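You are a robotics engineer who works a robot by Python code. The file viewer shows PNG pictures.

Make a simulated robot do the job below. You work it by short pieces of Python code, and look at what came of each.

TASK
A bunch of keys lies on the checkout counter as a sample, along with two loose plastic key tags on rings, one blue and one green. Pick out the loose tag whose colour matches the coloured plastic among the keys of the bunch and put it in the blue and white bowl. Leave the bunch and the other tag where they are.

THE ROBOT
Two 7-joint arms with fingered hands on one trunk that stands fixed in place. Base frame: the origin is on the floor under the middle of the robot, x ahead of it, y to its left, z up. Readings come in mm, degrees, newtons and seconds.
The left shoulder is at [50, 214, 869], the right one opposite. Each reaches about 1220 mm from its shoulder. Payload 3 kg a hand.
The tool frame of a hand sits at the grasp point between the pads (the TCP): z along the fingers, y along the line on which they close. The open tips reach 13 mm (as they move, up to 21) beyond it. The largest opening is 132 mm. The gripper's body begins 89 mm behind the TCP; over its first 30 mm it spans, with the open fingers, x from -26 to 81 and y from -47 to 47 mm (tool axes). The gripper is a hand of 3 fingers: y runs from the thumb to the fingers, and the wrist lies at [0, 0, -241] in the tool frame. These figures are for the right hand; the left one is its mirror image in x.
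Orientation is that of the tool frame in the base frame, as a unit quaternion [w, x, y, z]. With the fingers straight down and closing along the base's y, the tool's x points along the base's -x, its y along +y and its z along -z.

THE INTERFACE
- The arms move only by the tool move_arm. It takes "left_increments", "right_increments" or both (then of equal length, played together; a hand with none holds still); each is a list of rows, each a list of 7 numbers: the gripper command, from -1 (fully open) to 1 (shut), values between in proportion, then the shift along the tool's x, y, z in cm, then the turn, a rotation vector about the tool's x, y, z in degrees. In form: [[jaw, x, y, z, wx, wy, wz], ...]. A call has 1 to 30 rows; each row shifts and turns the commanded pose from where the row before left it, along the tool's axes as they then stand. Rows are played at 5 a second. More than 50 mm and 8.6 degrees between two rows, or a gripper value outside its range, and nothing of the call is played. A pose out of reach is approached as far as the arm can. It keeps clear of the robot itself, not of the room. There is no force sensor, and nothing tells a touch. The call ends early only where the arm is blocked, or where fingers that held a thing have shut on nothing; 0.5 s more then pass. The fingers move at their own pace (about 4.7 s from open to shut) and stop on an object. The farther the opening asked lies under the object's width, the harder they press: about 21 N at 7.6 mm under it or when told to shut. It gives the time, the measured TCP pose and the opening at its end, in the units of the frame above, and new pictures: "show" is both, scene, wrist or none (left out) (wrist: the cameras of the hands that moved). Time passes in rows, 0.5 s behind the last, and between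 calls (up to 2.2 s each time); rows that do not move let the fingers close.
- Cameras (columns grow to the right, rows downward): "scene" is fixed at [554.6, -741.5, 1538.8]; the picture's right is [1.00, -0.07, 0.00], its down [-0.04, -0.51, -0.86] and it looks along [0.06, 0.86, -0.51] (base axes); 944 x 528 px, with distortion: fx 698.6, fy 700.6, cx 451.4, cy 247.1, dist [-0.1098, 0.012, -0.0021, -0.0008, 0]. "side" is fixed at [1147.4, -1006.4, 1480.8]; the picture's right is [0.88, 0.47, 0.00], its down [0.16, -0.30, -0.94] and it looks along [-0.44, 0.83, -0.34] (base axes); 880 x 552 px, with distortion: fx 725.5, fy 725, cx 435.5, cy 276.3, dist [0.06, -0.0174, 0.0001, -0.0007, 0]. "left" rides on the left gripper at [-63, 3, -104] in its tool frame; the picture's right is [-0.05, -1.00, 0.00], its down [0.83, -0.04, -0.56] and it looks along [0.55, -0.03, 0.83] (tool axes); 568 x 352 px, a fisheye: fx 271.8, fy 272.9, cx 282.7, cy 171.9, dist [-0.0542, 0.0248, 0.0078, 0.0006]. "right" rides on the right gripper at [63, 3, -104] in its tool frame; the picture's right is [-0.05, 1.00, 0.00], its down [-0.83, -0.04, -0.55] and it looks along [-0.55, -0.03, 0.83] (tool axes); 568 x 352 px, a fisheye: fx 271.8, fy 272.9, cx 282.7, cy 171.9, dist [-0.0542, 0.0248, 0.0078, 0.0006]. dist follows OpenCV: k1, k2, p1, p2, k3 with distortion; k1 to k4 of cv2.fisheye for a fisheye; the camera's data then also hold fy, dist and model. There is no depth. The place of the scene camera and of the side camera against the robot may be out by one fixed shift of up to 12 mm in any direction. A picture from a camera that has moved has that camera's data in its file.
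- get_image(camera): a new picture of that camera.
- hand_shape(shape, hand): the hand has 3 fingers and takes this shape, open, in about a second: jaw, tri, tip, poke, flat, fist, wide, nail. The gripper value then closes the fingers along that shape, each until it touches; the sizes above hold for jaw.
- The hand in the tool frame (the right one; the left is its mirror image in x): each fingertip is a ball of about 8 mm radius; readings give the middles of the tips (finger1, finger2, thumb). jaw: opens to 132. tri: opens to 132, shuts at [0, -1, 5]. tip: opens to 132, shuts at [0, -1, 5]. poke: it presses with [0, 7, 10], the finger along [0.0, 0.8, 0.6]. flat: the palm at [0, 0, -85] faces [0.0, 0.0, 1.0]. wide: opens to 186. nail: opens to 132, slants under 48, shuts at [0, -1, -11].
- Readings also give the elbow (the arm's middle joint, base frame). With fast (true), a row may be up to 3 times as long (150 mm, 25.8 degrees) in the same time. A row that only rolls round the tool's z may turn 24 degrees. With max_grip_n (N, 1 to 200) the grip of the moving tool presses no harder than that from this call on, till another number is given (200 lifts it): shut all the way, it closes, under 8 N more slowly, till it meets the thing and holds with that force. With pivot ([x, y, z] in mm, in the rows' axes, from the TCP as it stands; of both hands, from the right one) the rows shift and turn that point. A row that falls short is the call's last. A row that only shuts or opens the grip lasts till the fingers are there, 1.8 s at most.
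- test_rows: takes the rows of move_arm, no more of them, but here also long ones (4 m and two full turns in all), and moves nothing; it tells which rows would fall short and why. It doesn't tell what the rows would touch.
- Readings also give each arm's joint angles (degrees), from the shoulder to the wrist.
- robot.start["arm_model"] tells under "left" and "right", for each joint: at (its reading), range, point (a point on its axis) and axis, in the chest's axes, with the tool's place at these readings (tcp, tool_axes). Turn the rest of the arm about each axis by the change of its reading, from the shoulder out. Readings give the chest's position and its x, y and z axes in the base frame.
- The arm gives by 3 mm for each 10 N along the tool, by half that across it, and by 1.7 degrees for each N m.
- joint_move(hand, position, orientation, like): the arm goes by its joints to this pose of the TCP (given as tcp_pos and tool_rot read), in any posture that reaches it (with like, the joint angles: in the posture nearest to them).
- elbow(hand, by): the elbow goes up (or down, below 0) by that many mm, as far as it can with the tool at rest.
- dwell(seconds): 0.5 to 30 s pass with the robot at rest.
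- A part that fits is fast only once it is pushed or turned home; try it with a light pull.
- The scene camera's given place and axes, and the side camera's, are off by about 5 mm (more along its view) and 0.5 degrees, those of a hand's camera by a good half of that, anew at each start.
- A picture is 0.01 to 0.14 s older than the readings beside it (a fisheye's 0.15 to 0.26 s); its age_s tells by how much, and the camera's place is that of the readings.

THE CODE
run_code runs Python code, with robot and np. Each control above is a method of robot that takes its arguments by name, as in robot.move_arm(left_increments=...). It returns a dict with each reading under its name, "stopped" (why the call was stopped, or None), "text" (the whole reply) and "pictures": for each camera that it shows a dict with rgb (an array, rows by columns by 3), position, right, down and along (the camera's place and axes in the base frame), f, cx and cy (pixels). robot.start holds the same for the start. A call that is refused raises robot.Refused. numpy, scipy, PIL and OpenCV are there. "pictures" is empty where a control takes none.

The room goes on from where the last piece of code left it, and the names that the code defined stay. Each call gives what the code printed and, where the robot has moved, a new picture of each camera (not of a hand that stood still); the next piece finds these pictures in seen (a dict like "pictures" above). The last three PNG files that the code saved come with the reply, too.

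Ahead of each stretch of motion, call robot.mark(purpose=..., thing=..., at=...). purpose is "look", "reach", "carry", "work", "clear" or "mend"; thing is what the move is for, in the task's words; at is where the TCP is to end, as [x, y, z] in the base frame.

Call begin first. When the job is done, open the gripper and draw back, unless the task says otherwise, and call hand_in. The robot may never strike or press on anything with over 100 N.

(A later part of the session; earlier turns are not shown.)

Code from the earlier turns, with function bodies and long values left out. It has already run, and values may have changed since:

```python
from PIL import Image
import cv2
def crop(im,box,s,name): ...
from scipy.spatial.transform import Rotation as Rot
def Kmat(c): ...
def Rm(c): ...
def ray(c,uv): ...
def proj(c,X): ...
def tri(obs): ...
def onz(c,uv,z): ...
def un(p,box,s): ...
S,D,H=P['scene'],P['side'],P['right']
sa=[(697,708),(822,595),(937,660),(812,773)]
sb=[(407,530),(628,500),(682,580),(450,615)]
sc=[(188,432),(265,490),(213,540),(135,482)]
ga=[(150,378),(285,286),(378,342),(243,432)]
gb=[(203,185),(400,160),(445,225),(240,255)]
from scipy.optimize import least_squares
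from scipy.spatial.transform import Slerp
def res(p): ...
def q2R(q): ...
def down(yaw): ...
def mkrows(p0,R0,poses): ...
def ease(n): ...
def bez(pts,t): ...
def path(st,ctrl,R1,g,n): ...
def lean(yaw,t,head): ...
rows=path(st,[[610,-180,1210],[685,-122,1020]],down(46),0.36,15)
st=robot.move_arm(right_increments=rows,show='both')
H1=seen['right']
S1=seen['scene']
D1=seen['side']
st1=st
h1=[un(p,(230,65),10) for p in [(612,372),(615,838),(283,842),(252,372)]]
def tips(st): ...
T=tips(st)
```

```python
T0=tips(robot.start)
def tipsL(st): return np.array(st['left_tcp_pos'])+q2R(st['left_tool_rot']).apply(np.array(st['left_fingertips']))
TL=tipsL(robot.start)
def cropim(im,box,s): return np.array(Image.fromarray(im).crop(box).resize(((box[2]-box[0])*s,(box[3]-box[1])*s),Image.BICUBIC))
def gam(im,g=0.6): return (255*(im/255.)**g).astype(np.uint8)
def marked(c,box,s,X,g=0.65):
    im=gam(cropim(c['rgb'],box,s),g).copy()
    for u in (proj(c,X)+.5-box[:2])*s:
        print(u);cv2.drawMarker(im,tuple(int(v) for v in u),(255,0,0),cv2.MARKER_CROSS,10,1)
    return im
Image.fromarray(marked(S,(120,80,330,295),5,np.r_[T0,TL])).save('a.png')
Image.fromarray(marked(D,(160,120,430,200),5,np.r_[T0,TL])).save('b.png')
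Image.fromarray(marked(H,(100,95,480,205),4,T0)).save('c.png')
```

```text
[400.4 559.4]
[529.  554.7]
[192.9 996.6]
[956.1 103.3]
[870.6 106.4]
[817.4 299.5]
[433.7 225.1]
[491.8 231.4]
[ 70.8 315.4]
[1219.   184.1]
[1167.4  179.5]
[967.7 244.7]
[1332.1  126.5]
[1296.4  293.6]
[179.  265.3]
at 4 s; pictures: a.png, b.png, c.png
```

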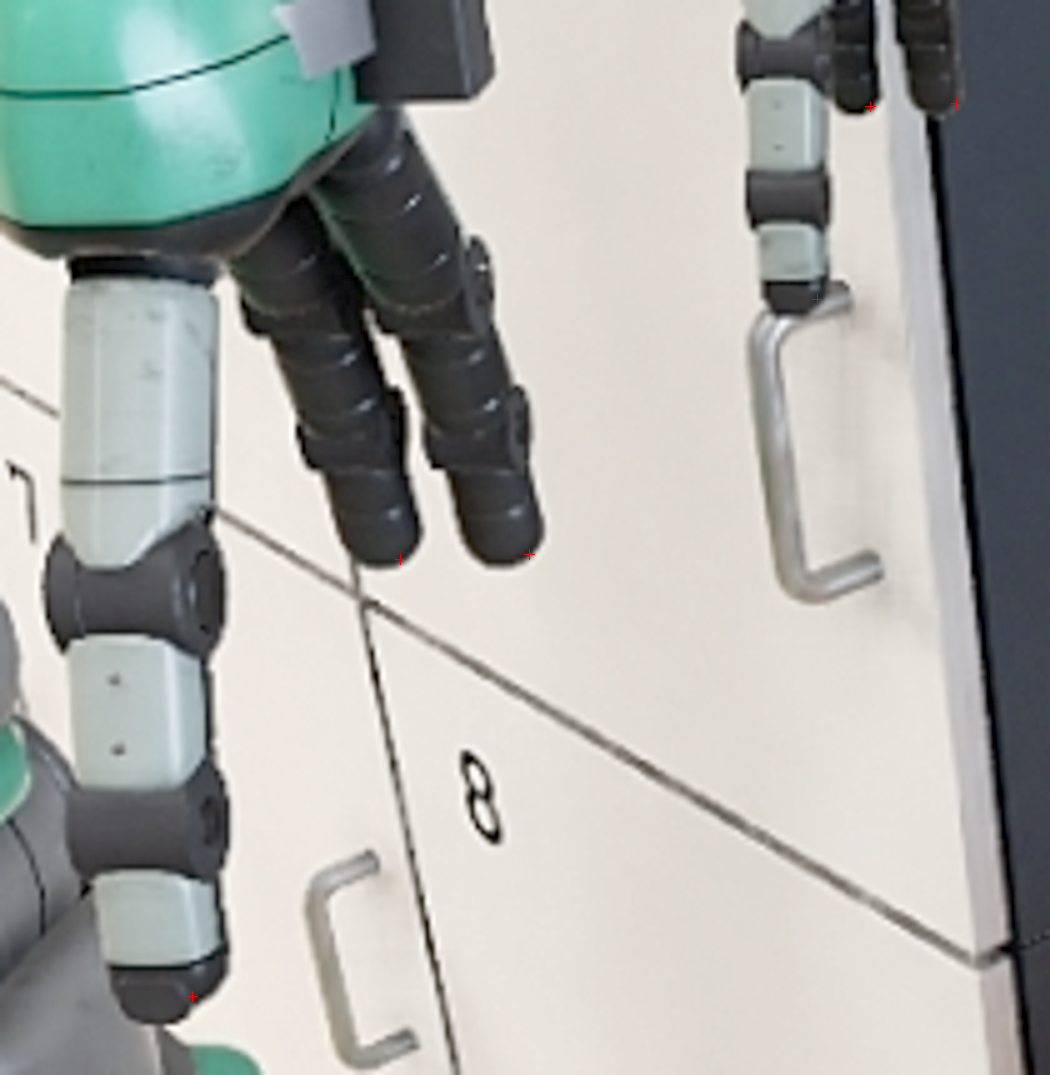

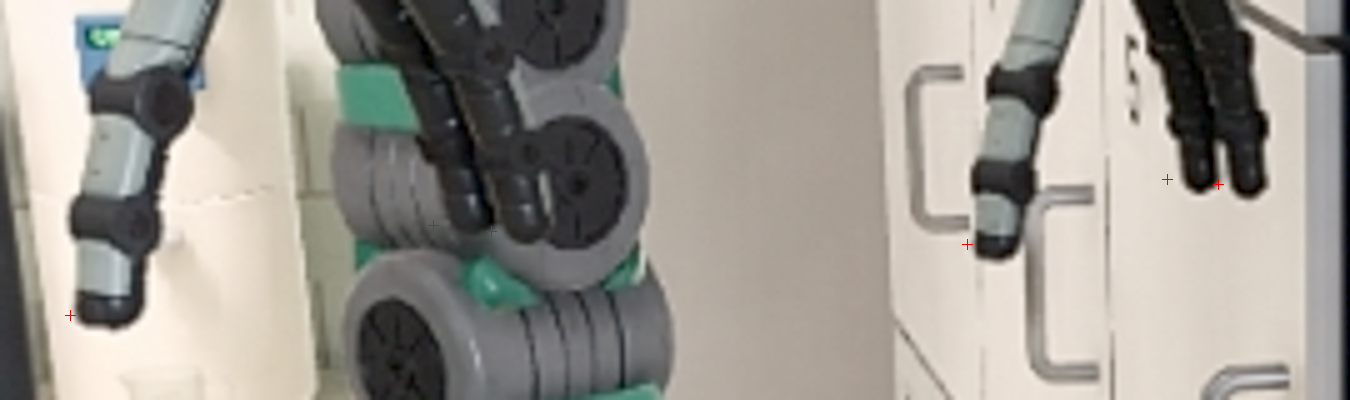

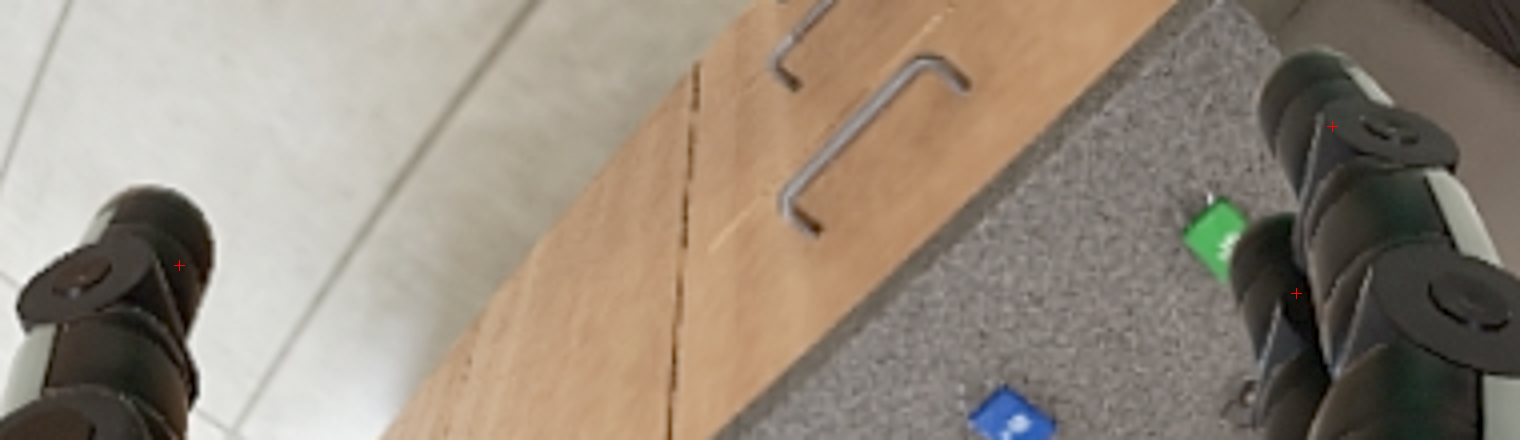

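```python
def corr(c,p,Rt=None):
    c=dict(c);d=np.array(p[:3]);w=np.radians(p[3:6])
    if Rt is not None: d=Rt.apply(d);w=Rt.apply(w)
    R=Rot.from_rotvec(w);c['position']=c['position']+d
    for k in('right','down','along'): c[k]=R.apply(c[k])
    return c
R0=q2R(robot.start['right_tool_rot']);R1=q2R(st1['right_tool_rot'])
hands={'H':(H,R0),'H1':(H1,R1)}
known=[]
for X,u in zip(np.r_[T0,TL],[(383,530),(502,528),(168,962),(933,88),(855,89),(796,284)]): known.append(('S',X,un(u,(120,80),5),1.3))
for X,u in zip(np.r_[T0,TL],[(469,211),(524,219),(112,298),(1248,180),(1199,174),(998,240)]): known.append(('D',X,un(u,(160,120),5),1.))
for X,u in zip(T0,[(1310,102),(1280,262),(158,240)]): known.append(('H',X,un(u,(100,95),4),2))
for X,u in zip(T,[(255,465),(325,412),(540,553)]): known.append(('S',X,un(u,(450,260),6),1))
for X,u in zip(T,[(210,515),(355,495),(390,645)]): known.append(('D',X,un(u,(410,270),10),1))
for X,u in zip(T,[(803,277),(788,463),(243,396)]): known.append(('H1',X,un(u,(150,70),4),1.5))
free=[]
for a,b,c,h in zip(sa,sb,sc,h1): free.append({'S':un(a,(400,295),6),'D':un(b,(400,330),8),'H':un(c,(320,120),6),'H1':h})
free.append({'S':un(ga[0],(400,295),6),'D':un(gb[0],(400,330),8),'H':un((512,146),(320,120),6),'H1':un((1200,155),(150,70),4)})
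free.append({'S':un(ga[3],(400,295),6),'D':un(gb[3],(400,330),8),'H':un((455,203),(320,120),6),'H1':un((1098,146),(150,70),4)})
def cams(p):
    C={'S':corr(S,p[0:6]),'D':corr(D,p[6:12])}
    for k,(c,R) in hands.items(): C[k]=corr(c,p[12:18],R)
    return C
def ba():
    C=cams(np.zeros(18))
    X0=np.concatenate([tri([(C[k],u) for k,u in fr.items()])[0] for fr in free])
    def res(p):
        C=cams(p);r=list(p[:18]/np.array([8,8,8,.4,.4,.4]*2+[2.5,2.5,2.5,.25,.25,.25]))
        for k,X,u,s in known: r+=list((proj(C[k],X)[0]-u)/s)
        for fr,X in zip(free,p[18:].reshape(-1,3)):
            for k,u in fr.items(): r+=list((proj(C[k],X)[0]-u)/0.8)
        return np.array(r)
    f=least_squares(res,np.r_[np.zeros(18),X0]);sd=np.sqrt(np.diag(np.linalg.inv(f.jac.T@f.jac)))
    print(np.round(f.x[:18].reshape(3,6),2).tolist());print(f.x[18:].reshape(-1,3),sd[18:21]);print(f.fun)
    return f.x
pb=ba()
```

```text
[[5.6, -10.03, 1.97, -0.13, -0.29, 0.03], [8.61, -9.44, -0.68, 0.11, -0.12, 0.58], [-1.61, 0.89, -2.13, -0.18, -0.32, 0.04]]
[[ 691.4 -106.4  905.5]
 [ 724.4  -74.2  905.7]
 [ 746.3  -96.1  905.1]
 [ 712.6 -128.7  905.2]
 [ 579.6    8.2  906.4]
 [ 601.1  -12.5  904.6]] [0.7 0.9 1.4]
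[ 0.7 -1.3  0.2 -0.3 -0.7  0.1  1.1 -1.2 -0.1  0.3 -0.3  1.4 -0.6  0.4
 -0.9 -0.7 -1.3  0.2 -0.8  0.4  0.4  0.1  0.  -0.6  0.4  0.  -0.6  0.3
 -0.1 -0.5  0.1  0.3  0.5  0.   0.   0.2 -0.3 -0.5 -0.7 -0.2 -0.2 -0.8
  1.  -0.2  0.5  0.8  1.9  0.3 -0.1  1.3  0.7 -0.9  0.8  0.9 -1.1 -0.3
 -0.2 -0.9  1.2  0.  -1.2 -2.5 -0.6  0.7  0.1  1.4 -0.6 -0.9  0.3  0.8
  0.8  0.3 -0.5 -0.4 -0.2 -0.7  0.   0.6  0.4  0.4 -0.2 -0.4  0.2 -0.4
 -0.1  0.2 -0.8 -0.2  0.2  0.1 -0.4  0.3  0.5 -0.3 -0.7  0.   0.1  0.2
 -0.2 -0.2 -0.4  0.6  0.3  0.5 -0.   0.   0.6  1.1 -0.  -0.3 -0.5  0.
  0.9  0.4]
at 4 s; pictures: none, as the robot has not moved
```

```python
robot.mark(purpose='reach',thing='blue key tag',at=[718,-102,896])
cmdp=np.array([685,-122,1020.]);cmdR=down(46)
def go(ctrl,R1,g,n,show='both',test=False,**kw):
    global cmdp,cmdR,st
    sl=Slerp([0,1],Rot.concatenate([cmdR,R1]))
    rows=mkrows(cmdp,cmdR,[(g,bez([cmdp]+ctrl,t),sl(min(t,1))) for t in ease(n)])
    if test: print(np.array(rows));print(robot.test_rows(right_increments=rows)['text']);return
    st=robot.move_arm(right_increments=rows,show=show,**kw)
    cmdp=np.array(ctrl[-1],float);cmdR=R1;rep()
def rep(): print({k:v for k,v in st.items() if k.startswith('right') or k in('t','stopped')})
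go([[712,-104,980],[717.5,-102,925]],down(44.2),0.36,7)
H2=st['pictures']['right'];S2=st['pictures']['scene'];st2=st
crop(H2['rgb'],(200,60,370,230),6,'a.png')
crop(S2['rgb'],(470,330,610,445),8,'b.png')
```

```text
{'stopped': None, 't': 6.2, 'right_tcp_pos': [717.0, -104.6, 925.3], 'right_tool_rot': [0.0, -0.378, 0.926, -0.002], 'right_width': 42.2, 'right_shape': 'nail', 'right_fingertips': [[12.7, 29.2, -10.8], [-12.5, 29.6, -11.9], [-0.5, -29.9, -12.1]], 'right_joint angles': [-13.4, 15.8, 2.9, 13.3, -4.3, 26.4, -124.5], 'right_elbow': [487.9, -141.2, 1306.4], "right joints allow a turn about the tool's z of": [290.0, -40.0]}
at 6 s; pictures: scene, right, side, a.png, b.png
```

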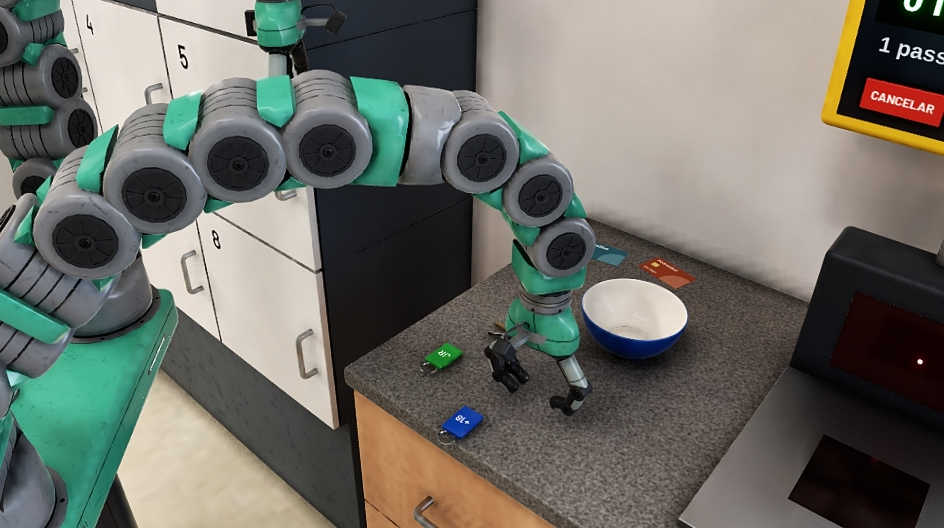

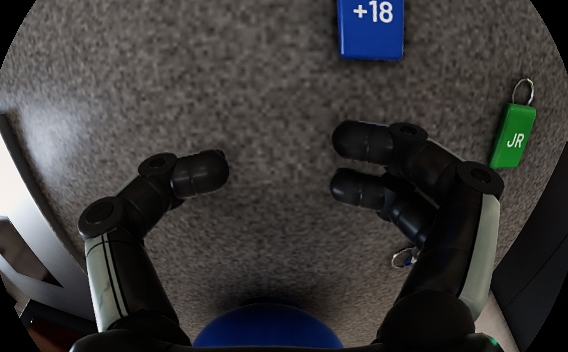

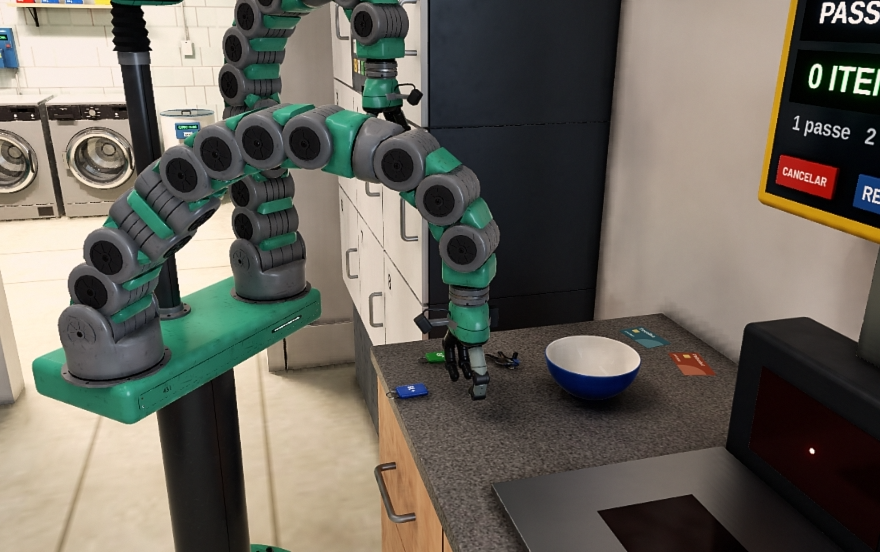

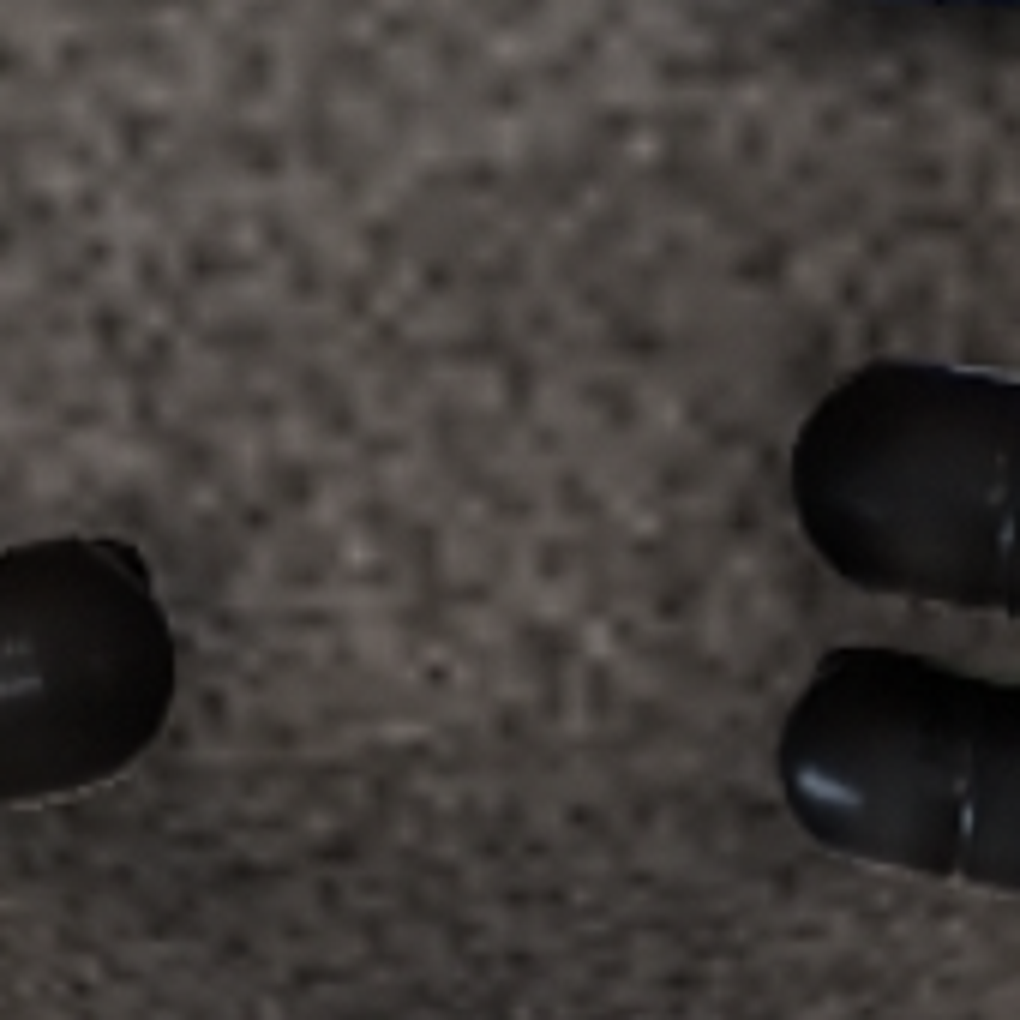

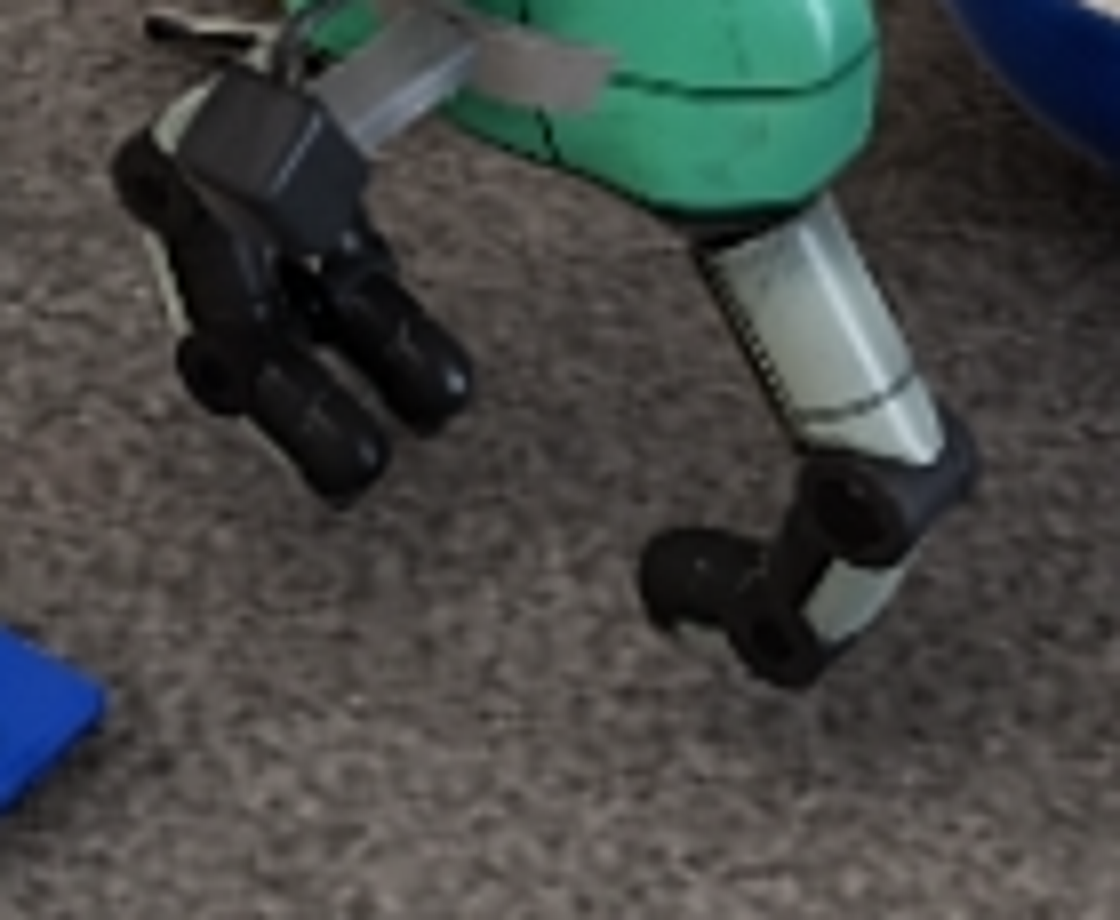

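```python
S3=robot.get_image(camera='scene')['pictures']['scene'];D3=robot.get_image(camera='side')['pictures']['side'];r_=robot.get_image(camera='right');H3=r_['pictures']['right']
print(r_['text'])
print(H2['position'],H3['position'])
crop(S3['rgb'],(405,335,525,465),8,'a.png')
crop(D3['rgb'],(370,340,470,420),10,'b.png')
crop(H3['rgb'],(300,0,560,180),5,'c.png')
```

```text
taken
[ 669.4 -145.2 1030.7] [ 669.4 -145.2 1030.7]
at 6 s; pictures: a.png, b.png, c.png
```

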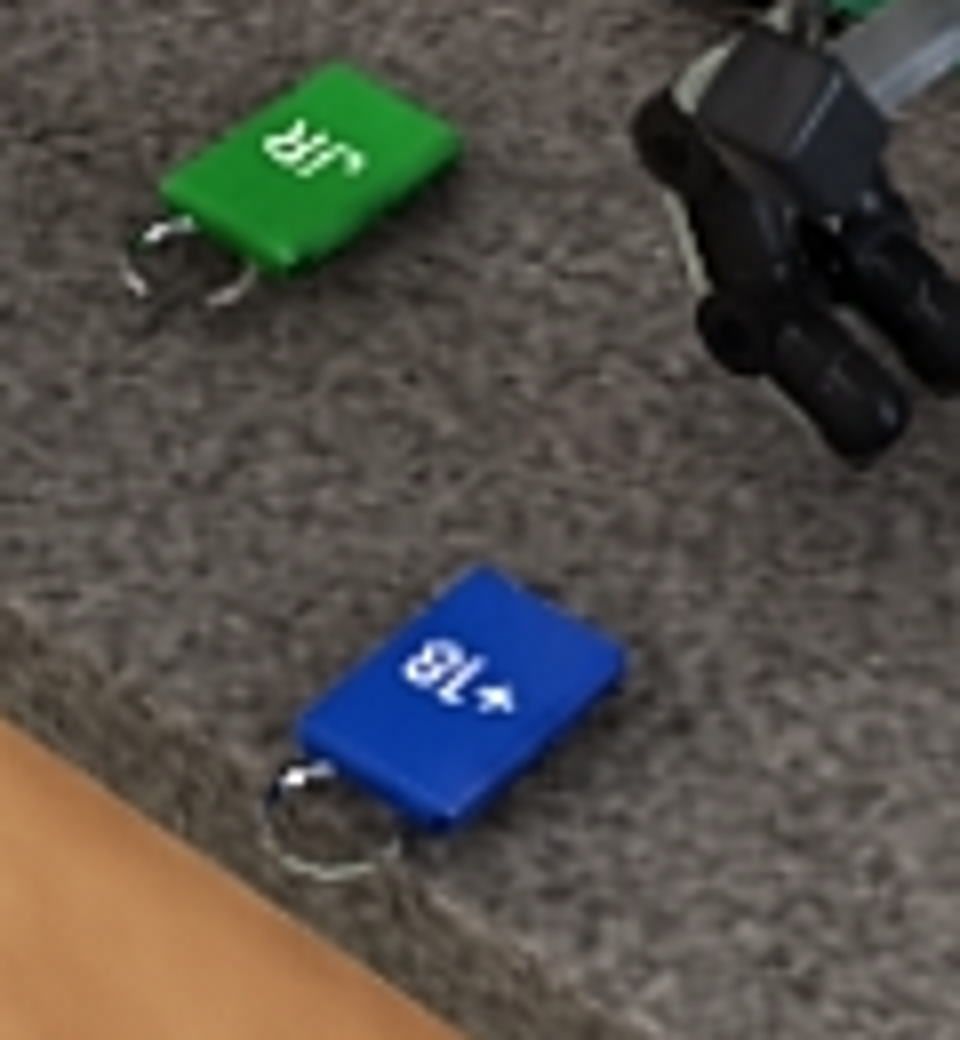

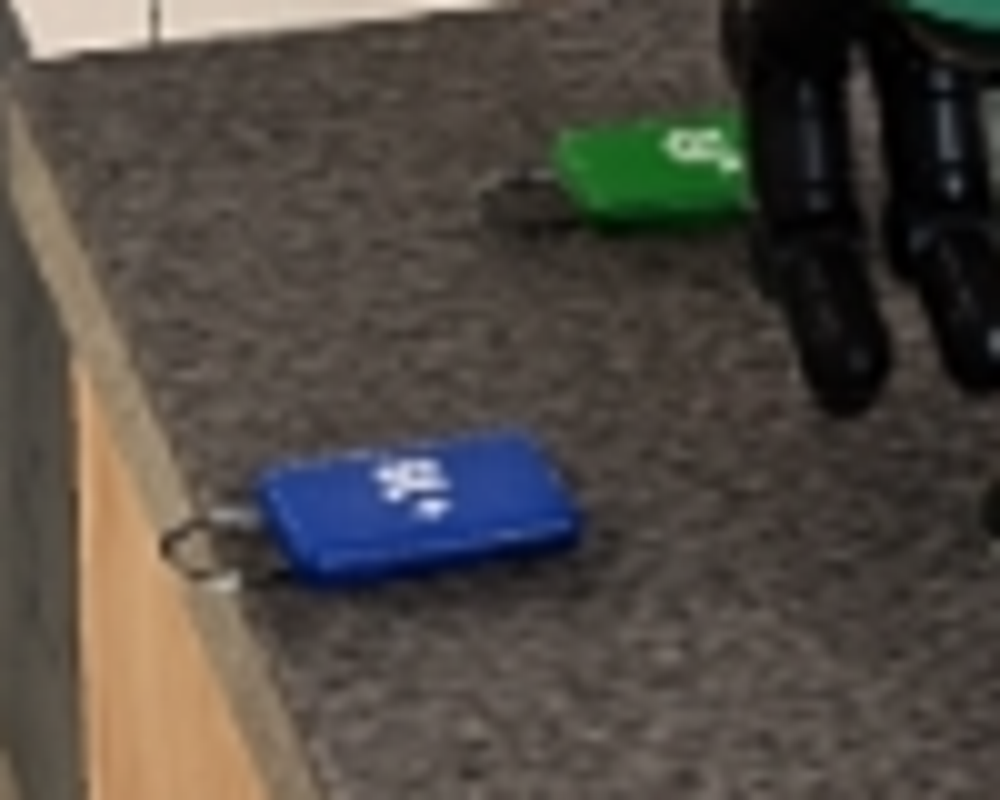

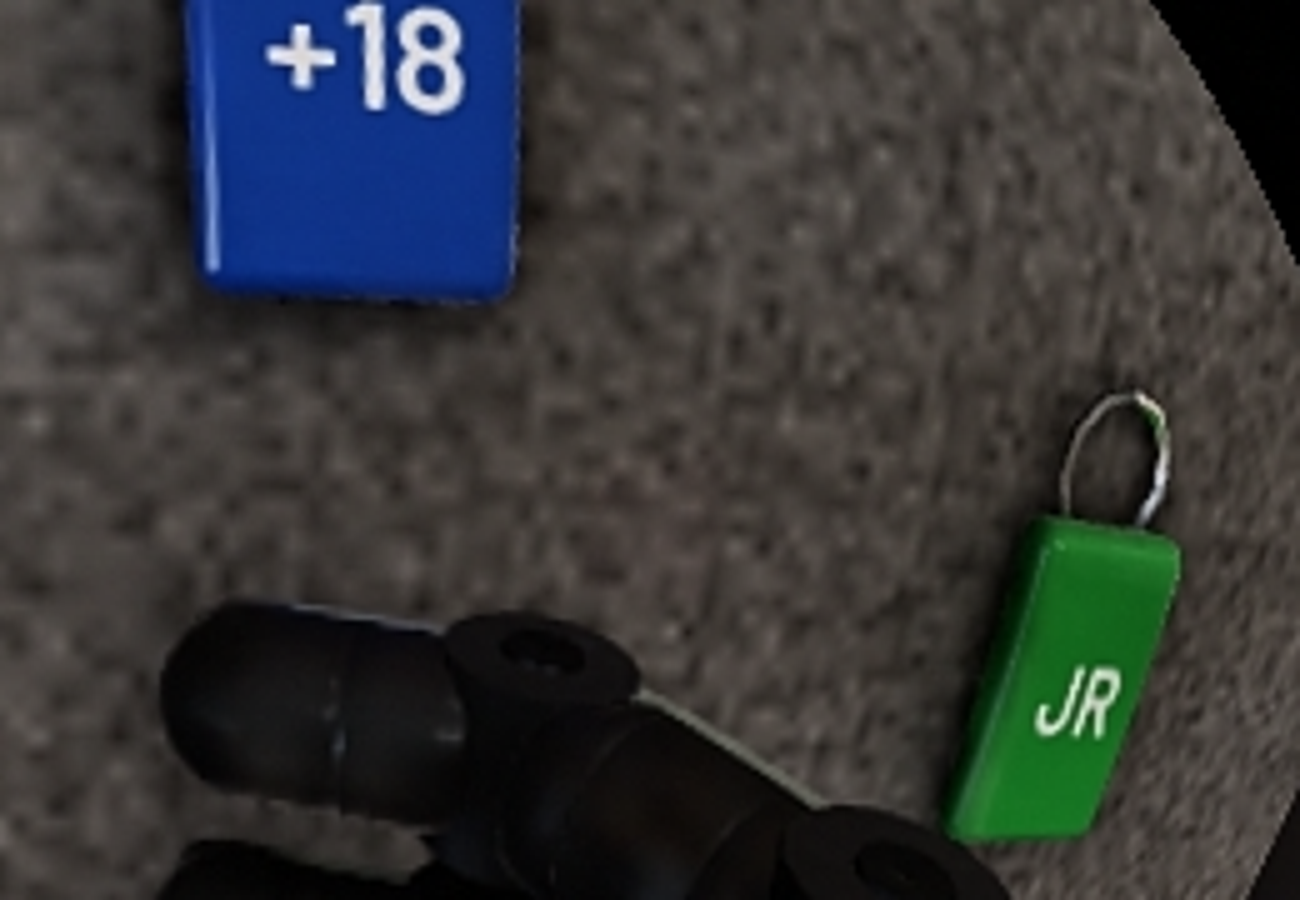

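```python
R2=q2R(st2['right_tool_rot']);hands['H3']=(H3,R2)
T2=tips(st2)
for X,u in zip(T2,[(340,450),(425,380),(690,578)]): known.append(('S',X,un(u,(470,330),8),1))
free[4]['H3']=un((1182,545),(300,0),5);free[5]['H3']=un((1045,530),(300,0),5)
n0=len(free)
free+= [{'S':un((295,725),(405,335),8),'D':un((253,468),(370,340),10)},
 {'S':un((480,560),(405,335),8),'D':un((527,425),(370,340),10),'H3':un((512,300),(300,0),5)},
 {'S':un((632,652),(405,335),8),'D':un((585,520),(370,340),10),'H3':un((203,295),(300,0),5)},
 {'S':un((447,820),(405,335),8),'D':un((305,570),(370,340),10)},
 {'S':un((494,698),(405,335),8),'D':un((430,508),(370,340),10),'H3':un((302,57),(300,0),5)}]
pb=ba();C=cams(pb)
# counter plane by texture
def ortho(c,z,xs,ys):
    X,Y=np.meshgrid(xs,ys);u=proj(c,np.c_[X.ravel(),Y.ravel(),np.full(X.size,z)]).astype(np.float32)
    return cv2.remap(c['rgb'],u[:,0].reshape(X.shape),u[:,1].reshape(X.shape),cv2.INTER_CUBIC)
def hp(im):
    g=im.astype(np.float32).mean(2);return cv2.GaussianBlur(g,(0,0),1.5)-cv2.GaussianBlur(g,(0,0),8)
xs=np.arange(560,860,.5);ys=np.arange(-260,40,.5)
A=ortho(C['H1'],898,xs,ys);B=ortho(C['H3'],898,xs,ys)
Image.fromarray(np.hstack([A,B])).save('a.png')
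a,b=hp(A),hp(B);M=[]
for i in range(40,560,30):
  for j in range(40,560,30):
    r=cv2.matchTemplate(a[i-36:i+36,j-36:j+36],b[i-22:i+22,j-22:j+22],cv2.TM_CCOEFF_NORMED)
    _,m,_,l=cv2.minMaxLoc(r)
    if m>.7 and 0<l[0]<28 and 0<l[1]<28 and B[i-22:i+22,j-22:j+22].mean(2).min()>25:
        x,y=l;dx=.5*(r[y,x-1]-r[y,x+1])/(r[y,x-1]-2*m+r[y,x+1]);dy=.5*(r[y-1,x]-r[y+1,x])/(r[y-1,x]-2*m+r[y+1,x])
        pB=[xs[j],ys[i],898];pA=[xs[j]+(x+dx-14)*.5,ys[i]+(y+dy-14)*.5,898];M.append((pA[:2],pB[:2],m))
print(len(M))
PA=np.array([m[0] for m in M]);PB=np.array([m[1] for m in M])
uA=proj(C['H1'],np.c_[PA,np.full(len(M),898)]);uB=proj(C['H3'],np.c_[PB,np.full(len(M),898)])
def rs(p):
    a_=np.array([onz(C['H1'],u,p[0])[:2] for u in uA]);b_=np.array([onz(C['H3'],u,p[0])[:2] for u in uB]);m=b_-b_.mean(0)
    return (a_-b_-p[1:3]-p[3]*np.c_[-m[:,1],m[:,0]]).ravel()
ff=least_squares(rs,[898,0,0,0],loss='soft_l1',f_scale=.2);print(ff.x.tolist(),np.median(abs(ff.fun)))
```

```text
[[6.0, -12.06, 4.73, -0.21, -0.62, 0.14], [16.31, -11.71, -1.57, 0.26, -0.17, 0.83], [2.7, 3.15, -6.18, 0.38, -0.61, 0.32]]
[[ 692.5 -107.3  905. ]
 [ 726.2  -74.5  905.1]
 [ 748.5  -96.9  904.7]
 [ 714.1 -130.   904.9]
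 [ 579.     3.1  912.7]
 [ 599.9  -16.8  910.8]
 [ 599.  -122.6  904.7]
 [ 638.   -85.1  901.5]
 [ 662.8 -109.9  904.8]
 [ 621.3 -142.2  902.1]
 [ 637.9 -119.5  903.2]] [0.7 0.9 1.4]
[ 0.7 -1.5  0.6 -0.5 -1.6  0.3  2.  -1.5 -0.2  0.6 -0.4  2.1  1.1  1.3
 -2.5  1.5 -2.4  1.3 -0.9  0.   0.2 -0.2 -0.1 -1.2  0.4 -0.2 -0.6 -0.
 -0.2 -0.7  0.3  0.1  0.7 -0.3  0.4 -0.6 -0.2 -0.  -0.5  0.2 -0.2 -0.6
 -1.8  1.3 -2.   1.6  4.3  1.2 -2.2  1.5 -1.4 -0.5 -1.6  1.4 -2.4 -0.8
 -1.6 -1.4 -0.5 -0.6 -4.4 -0.1 -3.3  1.4  1.4  2.4 -2.5  1.2 -1.5 -0.6
 -2.1  0.5 -2.6  0.1 -1.3  0.7  1.8 -0.5 -2.   1.7 -1.7  0.2 -0.8  0.7
  1.6 -0.3 -1.4  1.1 -1.   0.7 -1.   0.4  0.3 -0.8 -0.7  1.6 -2.2  1.6
 -1.1 -0.3  0.3 -0.7 -1.1  2.4 -3.  -2.  -3.7 -2.7  0.1  1.7 -0.3 -0.5
 -3.3  0.9 -2.8 -0.9 -3.6 -3.8 -0.3  0.8  0.9  0.  -3.8  0.9  0.2 -0.6
 -0.5  0.6  6.5 -0.1  5.3  3.1  3.6 -3.2  9.1 -1.   5.3  1.5  3.3 -4.1
  0.1 -0.2 -0.2  0.2  7.3  0.8  4.3  2.7  3.4 -3. ]
107
[910.8286688957406, 1.4053187029850878, 1.216343888347548, 0.004199470968421365] 0.06243895159682594
at 6 s; pictures: a.png
```

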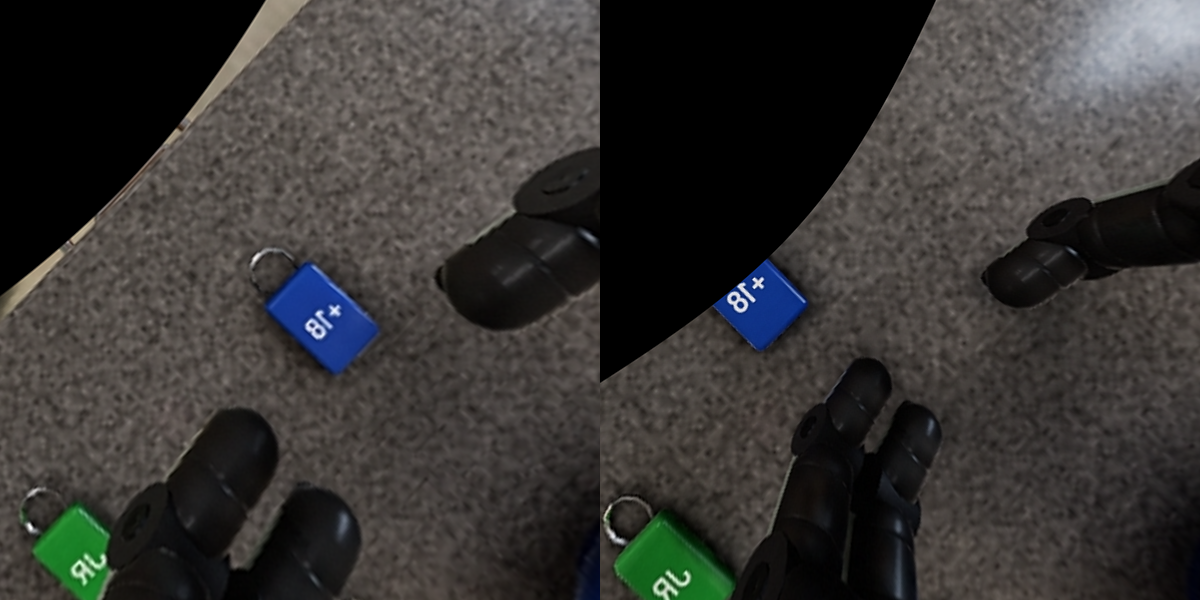

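```python
def bluec(c,box):
    im=c['rgb'][box[1]:box[3],box[0]:box[2]].astype(int);m=(im[...,2]>im[...,0]+40)&(im[...,2]>im[...,1]+25);y,x=np.nonzero(m)
    return round(x.mean()+box[0],2),round(y.mean()+box[1],2),len(x),c['age_s']
L=[robot.get_image(camera=k)['pictures'][k] for k in('scene','side','right')]
for c in (S2,S3,L[0]): print('S',bluec(c,(420,390,560,460)))
for c in (st2['pictures'].get('side',D3),D3,L[1]): print('D',bluec(c,(380,375,490,420)))
for c in (H2,H3,L[2]): print('H',bluec(c,(250,0,480,120)))
print(np.abs(H1['rgb'].astype(int)-st1['pictures']['right']['rgb']).mean(),st1['pictures']['right']['age_s'],H1['age_s'])
Image.fromarray(np.vstack([H2['rgb'],H3['rgb'],L[2]['rgb']])).save('a.png')
```

```text
S (np.float64(462.16), np.float64(421.95), 784, 0.075)
S (np.float64(462.14), np.float64(421.96), 783, 0.075)
S (np.float64(462.15), np.float64(421.93), 784, 0.075)
D (np.float64(411.13), np.float64(390.51), 335, 0.115)
D (np.float64(411.13), np.float64(390.51), 335, 0.115)
D (np.float64(411.16), np.float64(390.54), 336, 0.115)
H (np.float64(370.03), np.float64(30.03), 3637, 0.233)
H (np.float64(370.01), np.float64(30.04), 3619, 0.233)
H (np.float64(370.05), np.float64(30.04), 3637, 0.233)
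3.339436953158344 0.223 0.223
at 6 s; pictures: a.png
```

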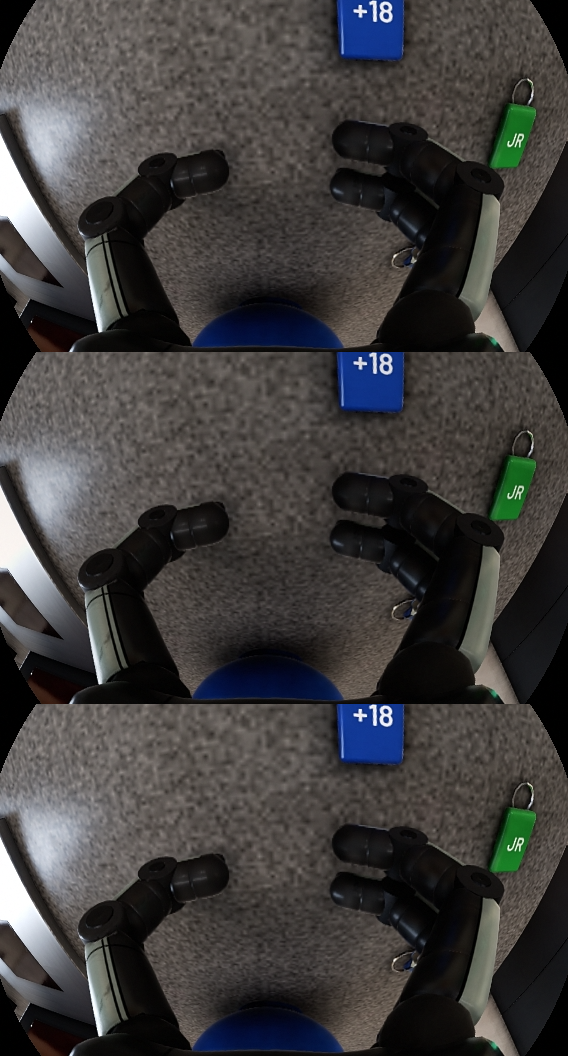

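```python
st=robot.dwell(seconds=0.6);rep();st4=st
S4,D4,H4=[robot.get_image(camera=k)['pictures'][k] for k in('scene','side','right')]
print(bluec(S4,(400,390,560,470)),bluec(D4,(370,375,490,420)),bluec(H4,(250,0,480,120)),H4['position'])
crop(S4['rgb'],(405,335,525,465),8,'a.png')
crop(D4['rgb'],(370,340,470,420),10,'b.png')
crop(H4['rgb'],(300,0,560,180),5,'c.png')
```

```text
{'stopped': None, 't': 6.8, 'right_tcp_pos': [717.3, -103.2, 924.3], 'right_tool_rot': [0.0, -0.378, 0.926, -0.002], 'right_width': 42.2, 'right_shape': 'nail', 'right_fingertips': [[12.7, 29.2, -10.8], [-12.5, 29.6, -11.9], [-0.5, -29.9, -12.1]], 'right_joint angles': [-13.4, 15.8, 2.9, 13.3, -4.3, 26.4, -124.5], 'right_elbow': [487.9, -141.2, 1306.4]}
(np.float64(462.13), np.float64(421.98), 784, 0.073) (np.float64(409.99), np.float64(390.22), 335, 0.113) (np.float64(392.89), np.float64(14.78), 1923, 0.231) [ 669.3 -144.5 1030.4]
at 7 s; pictures: scene, side, a.png, b.png, c.png
```

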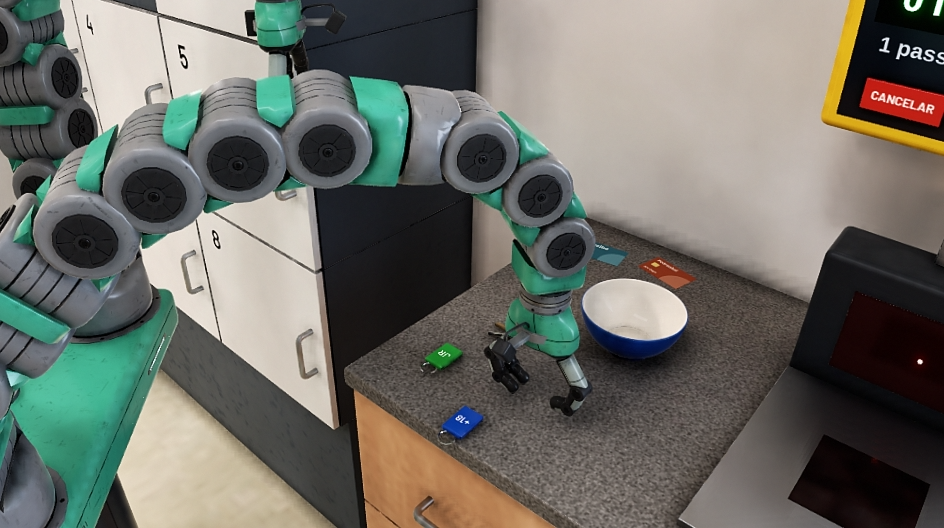

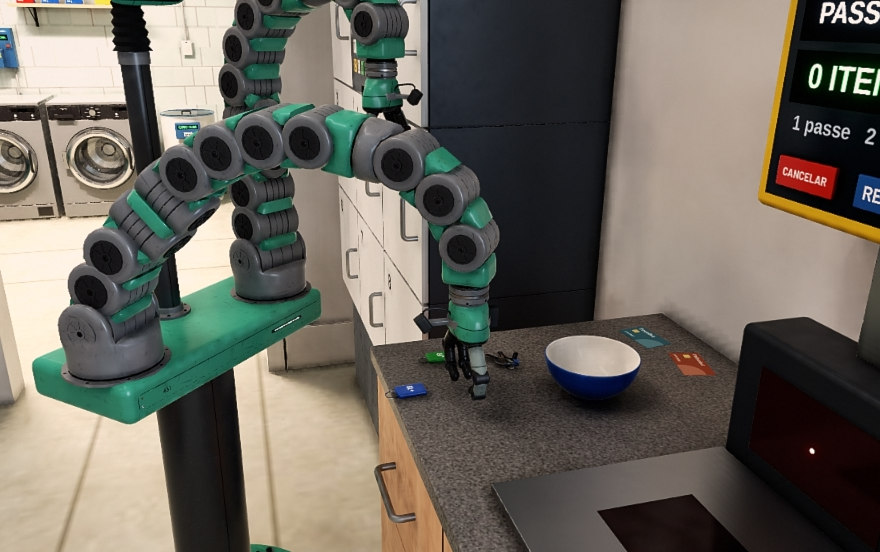

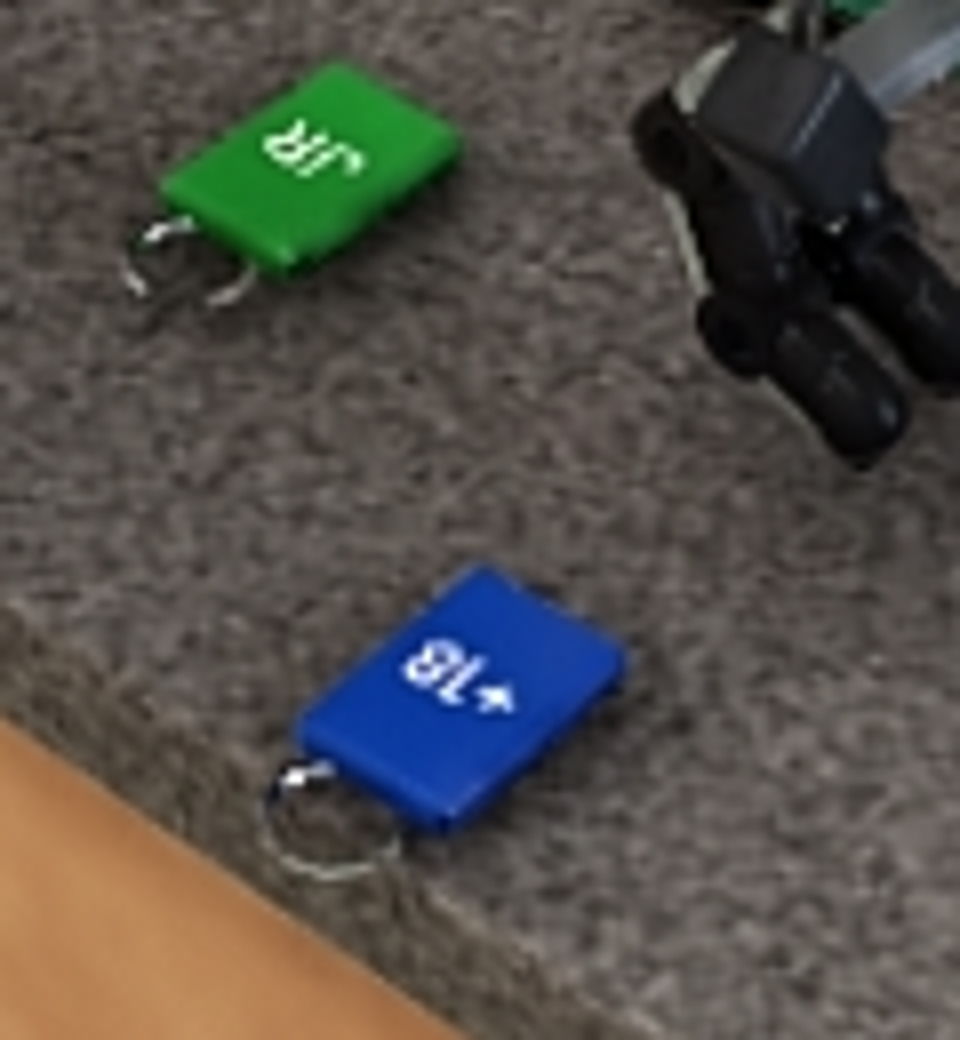

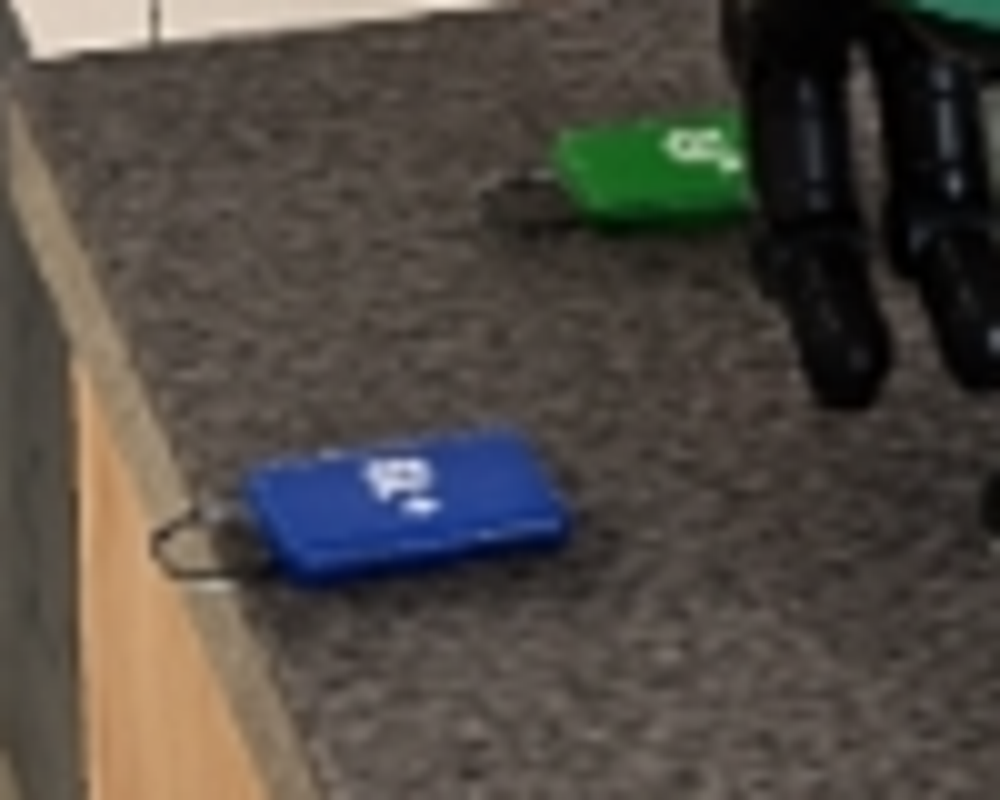

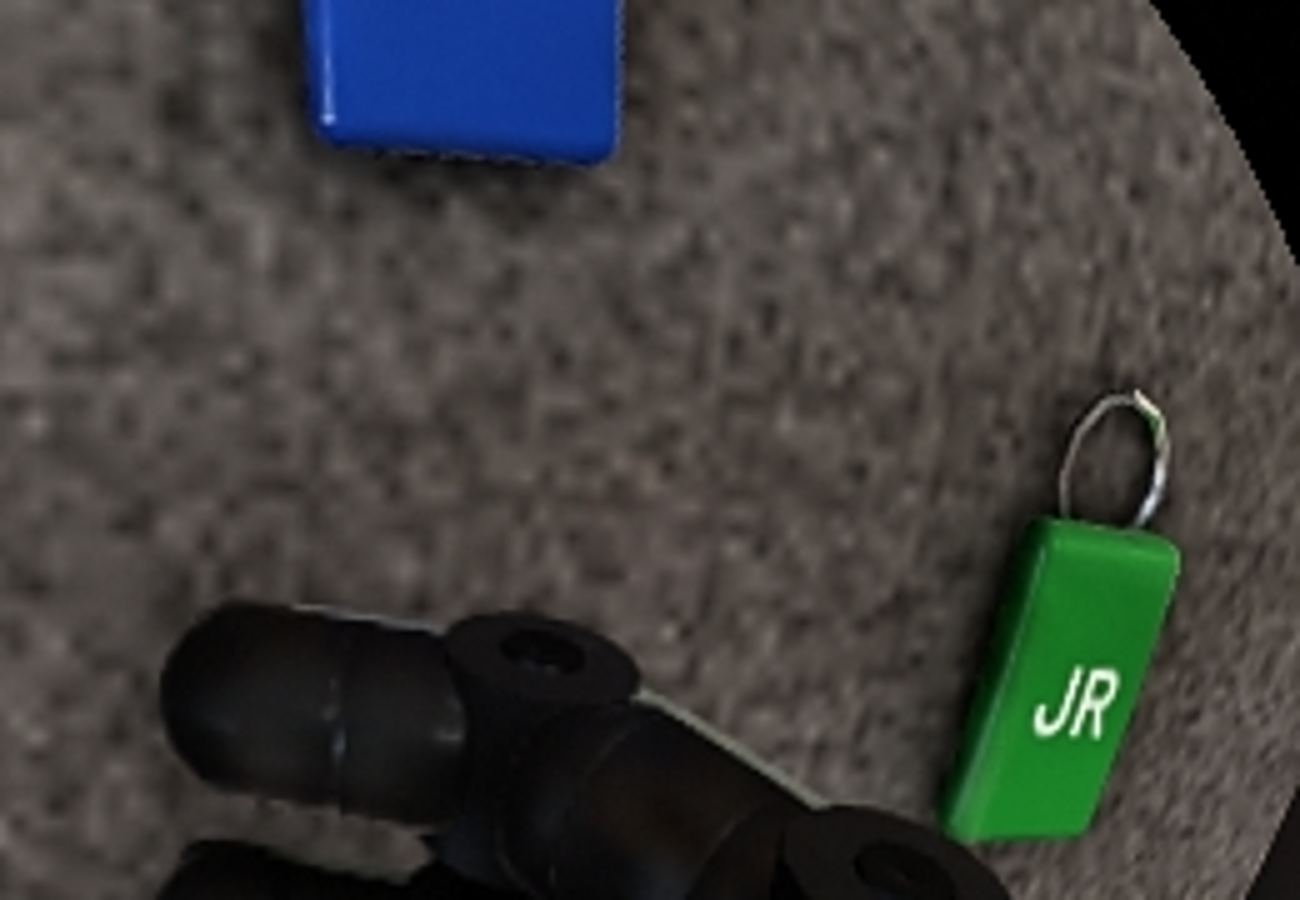

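```python
hands['H3']=(H4,R2)
free=free[:n0]
free[4]['H3']=un((1181,546),(300,0),5);free[5]['H3']=un((1043,530),(300,0),5)
free+= [{'S':un((295,725),(405,335),8),'D':un((243,466),(370,340),10)},
 {'S':un((480,560),(405,335),8),'D':un((516,422),(370,340),10),'H3':un((616,165),(300,0),5)},
 {'S':un((632,652),(405,335),8),'D':un((574,517),(370,340),10),'H3':un((318,143),(300,0),5)},
 {'S':un((447,820),(405,335),8),'D':un((294,567),(370,340),10)}]
pb=ba();C=cams(pb)
def plane(CA,CB,z0,xs,ys):
    A=ortho(CA,z0,xs,ys);B=ortho(CB,z0,xs,ys);a,b=hp(A),hp(B);M=[]
    for i in range(40,len(ys)-40,30):
      for j in range(40,len(xs)-40,30):
        r=cv2.matchTemplate(a[i-36:i+36,j-36:j+36],b[i-22:i+22,j-22:j+22],cv2.TM_CCOEFF_NORMED)
        _,m,_,l=cv2.minMaxLoc(r)
        if m>.7 and 0<l[0]<28 and 0<l[1]<28 and B[i-22:i+22,j-22:j+22].mean(2).min()>25:
            x,y=l;dx=.5*(r[y,x-1]-r[y,x+1])/(r[y,x-1]-2*m+r[y,x+1]);dy=.5*(r[y-1,x]-r[y+1,x])/(r[y-1,x]-2*m+r[y+1,x])
            M.append(([xs[j]+(x+dx-14)*.5,ys[i]+(y+dy-14)*.5],[xs[j],ys[i]]))
    PA=np.array([m[0] for m in M]);PB=np.array([m[1] for m in M])
    uA=proj(CA,np.c_[PA,np.full(len(M),z0)]);uB=proj(CB,np.c_[PB,np.full(len(M),z0)])
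    def rs(p):
        a_=np.array([onz(CA,u,p[0])[:2] for u in uA]);b_=np.array([onz(CB,u,p[0])[:2] for u in uB]);m=b_-b_.mean(0)
        return (a_-b_-p[1:3]-p[3]*np.c_[-m[:,1],m[:,0]]).ravel()
    ff=least_squares(rs,[z0,0,0,0],loss='soft_l1',f_scale=.2);print('plane',len(M),ff.x.tolist(),np.median(abs(ff.fun)))
    return A,B
A,B=plane(C['H1'],C['H3'],903,xs,ys)
print(C['H1']['position'],C['H3']['position'])
```

```text
[[4.99, -10.2, 1.44, -0.08, -0.33, -0.01], [8.5, -8.88, -1.68, 0.14, -0.1, 0.59], [-1.84, 0.86, -1.22, -0.16, -0.42, -0.01]]
[[ 691.6 -106.4  906.1]
 [ 724.4  -74.3  906.3]
 [ 746.2  -96.1  905.5]
 [ 712.7 -128.6  905.6]
 [ 580.     6.9  908.2]
 [ 601.3  -13.6  906.5]
 [ 596.  -124.3  907.4]
 [ 627.8  -90.3  907.9]
 [ 650.2 -111.5  906.6]
 [ 618.1 -144.1  905. ]] [0.7 0.9 1.4]
[ 0.6 -1.3  0.2 -0.2 -0.8 -0.   1.1 -1.1 -0.2  0.4 -0.2  1.5 -0.7  0.3
 -0.5 -0.6 -1.7 -0.  -0.9  0.4  0.3  0.1  0.  -0.7  0.3  0.2 -0.8  0.4
 -0.2 -0.4  0.1  0.4  0.5  0.  -0.   0.1 -0.2 -0.3 -0.6 -0.  -0.1 -0.7
  1.4 -0.2  0.9  0.9  1.5  0.3 -0.2  1.4  0.6 -0.7  0.7  1.  -1.  -0.1
 -0.1 -0.8  1.3  0.1 -0.8 -2.4 -0.3  1.  -0.3  1.5 -0.2  1.3  0.8 -0.7
  0.5  0.4 -0.6 -1.   0.5  0.7  0.8  0.2 -0.5 -0.6 -0.3 -0.6  0.2  0.5
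  0.4  0.4 -0.3 -0.4 -0.  -0.4  0.1  0.2 -0.8 -0.4  0.1  0.1 -0.5  0.2
  0.7 -0.4 -0.6 -0.1 -0.1  0.1 -0.1 -0.5 -0.5  0.   0.2  1.   0.9 -0.1
 -0.8 -0.2  0.6  0.7 -0.1 -0.9 -0.5  0.4  1.7  0.3 -0.9 -0.2  0.1 -0.3
 -0.3  0.4  0.  -0.2 -0.2  0.2 -0.   0.   0.  -0.1 -0.5  0.1 -0.1  0.1
  0.  -0.  -0.   0. ]
plane 106 [904.3422535207388, 0.1875585852487394, 1.0762903225439433, 0.004867081122120749] 0.09363886368616488
[ 639.6 -163.9 1127.5] [ 670.  -142.6 1031.6]
at 7 s; pictures: none, as the robot has not moved
```

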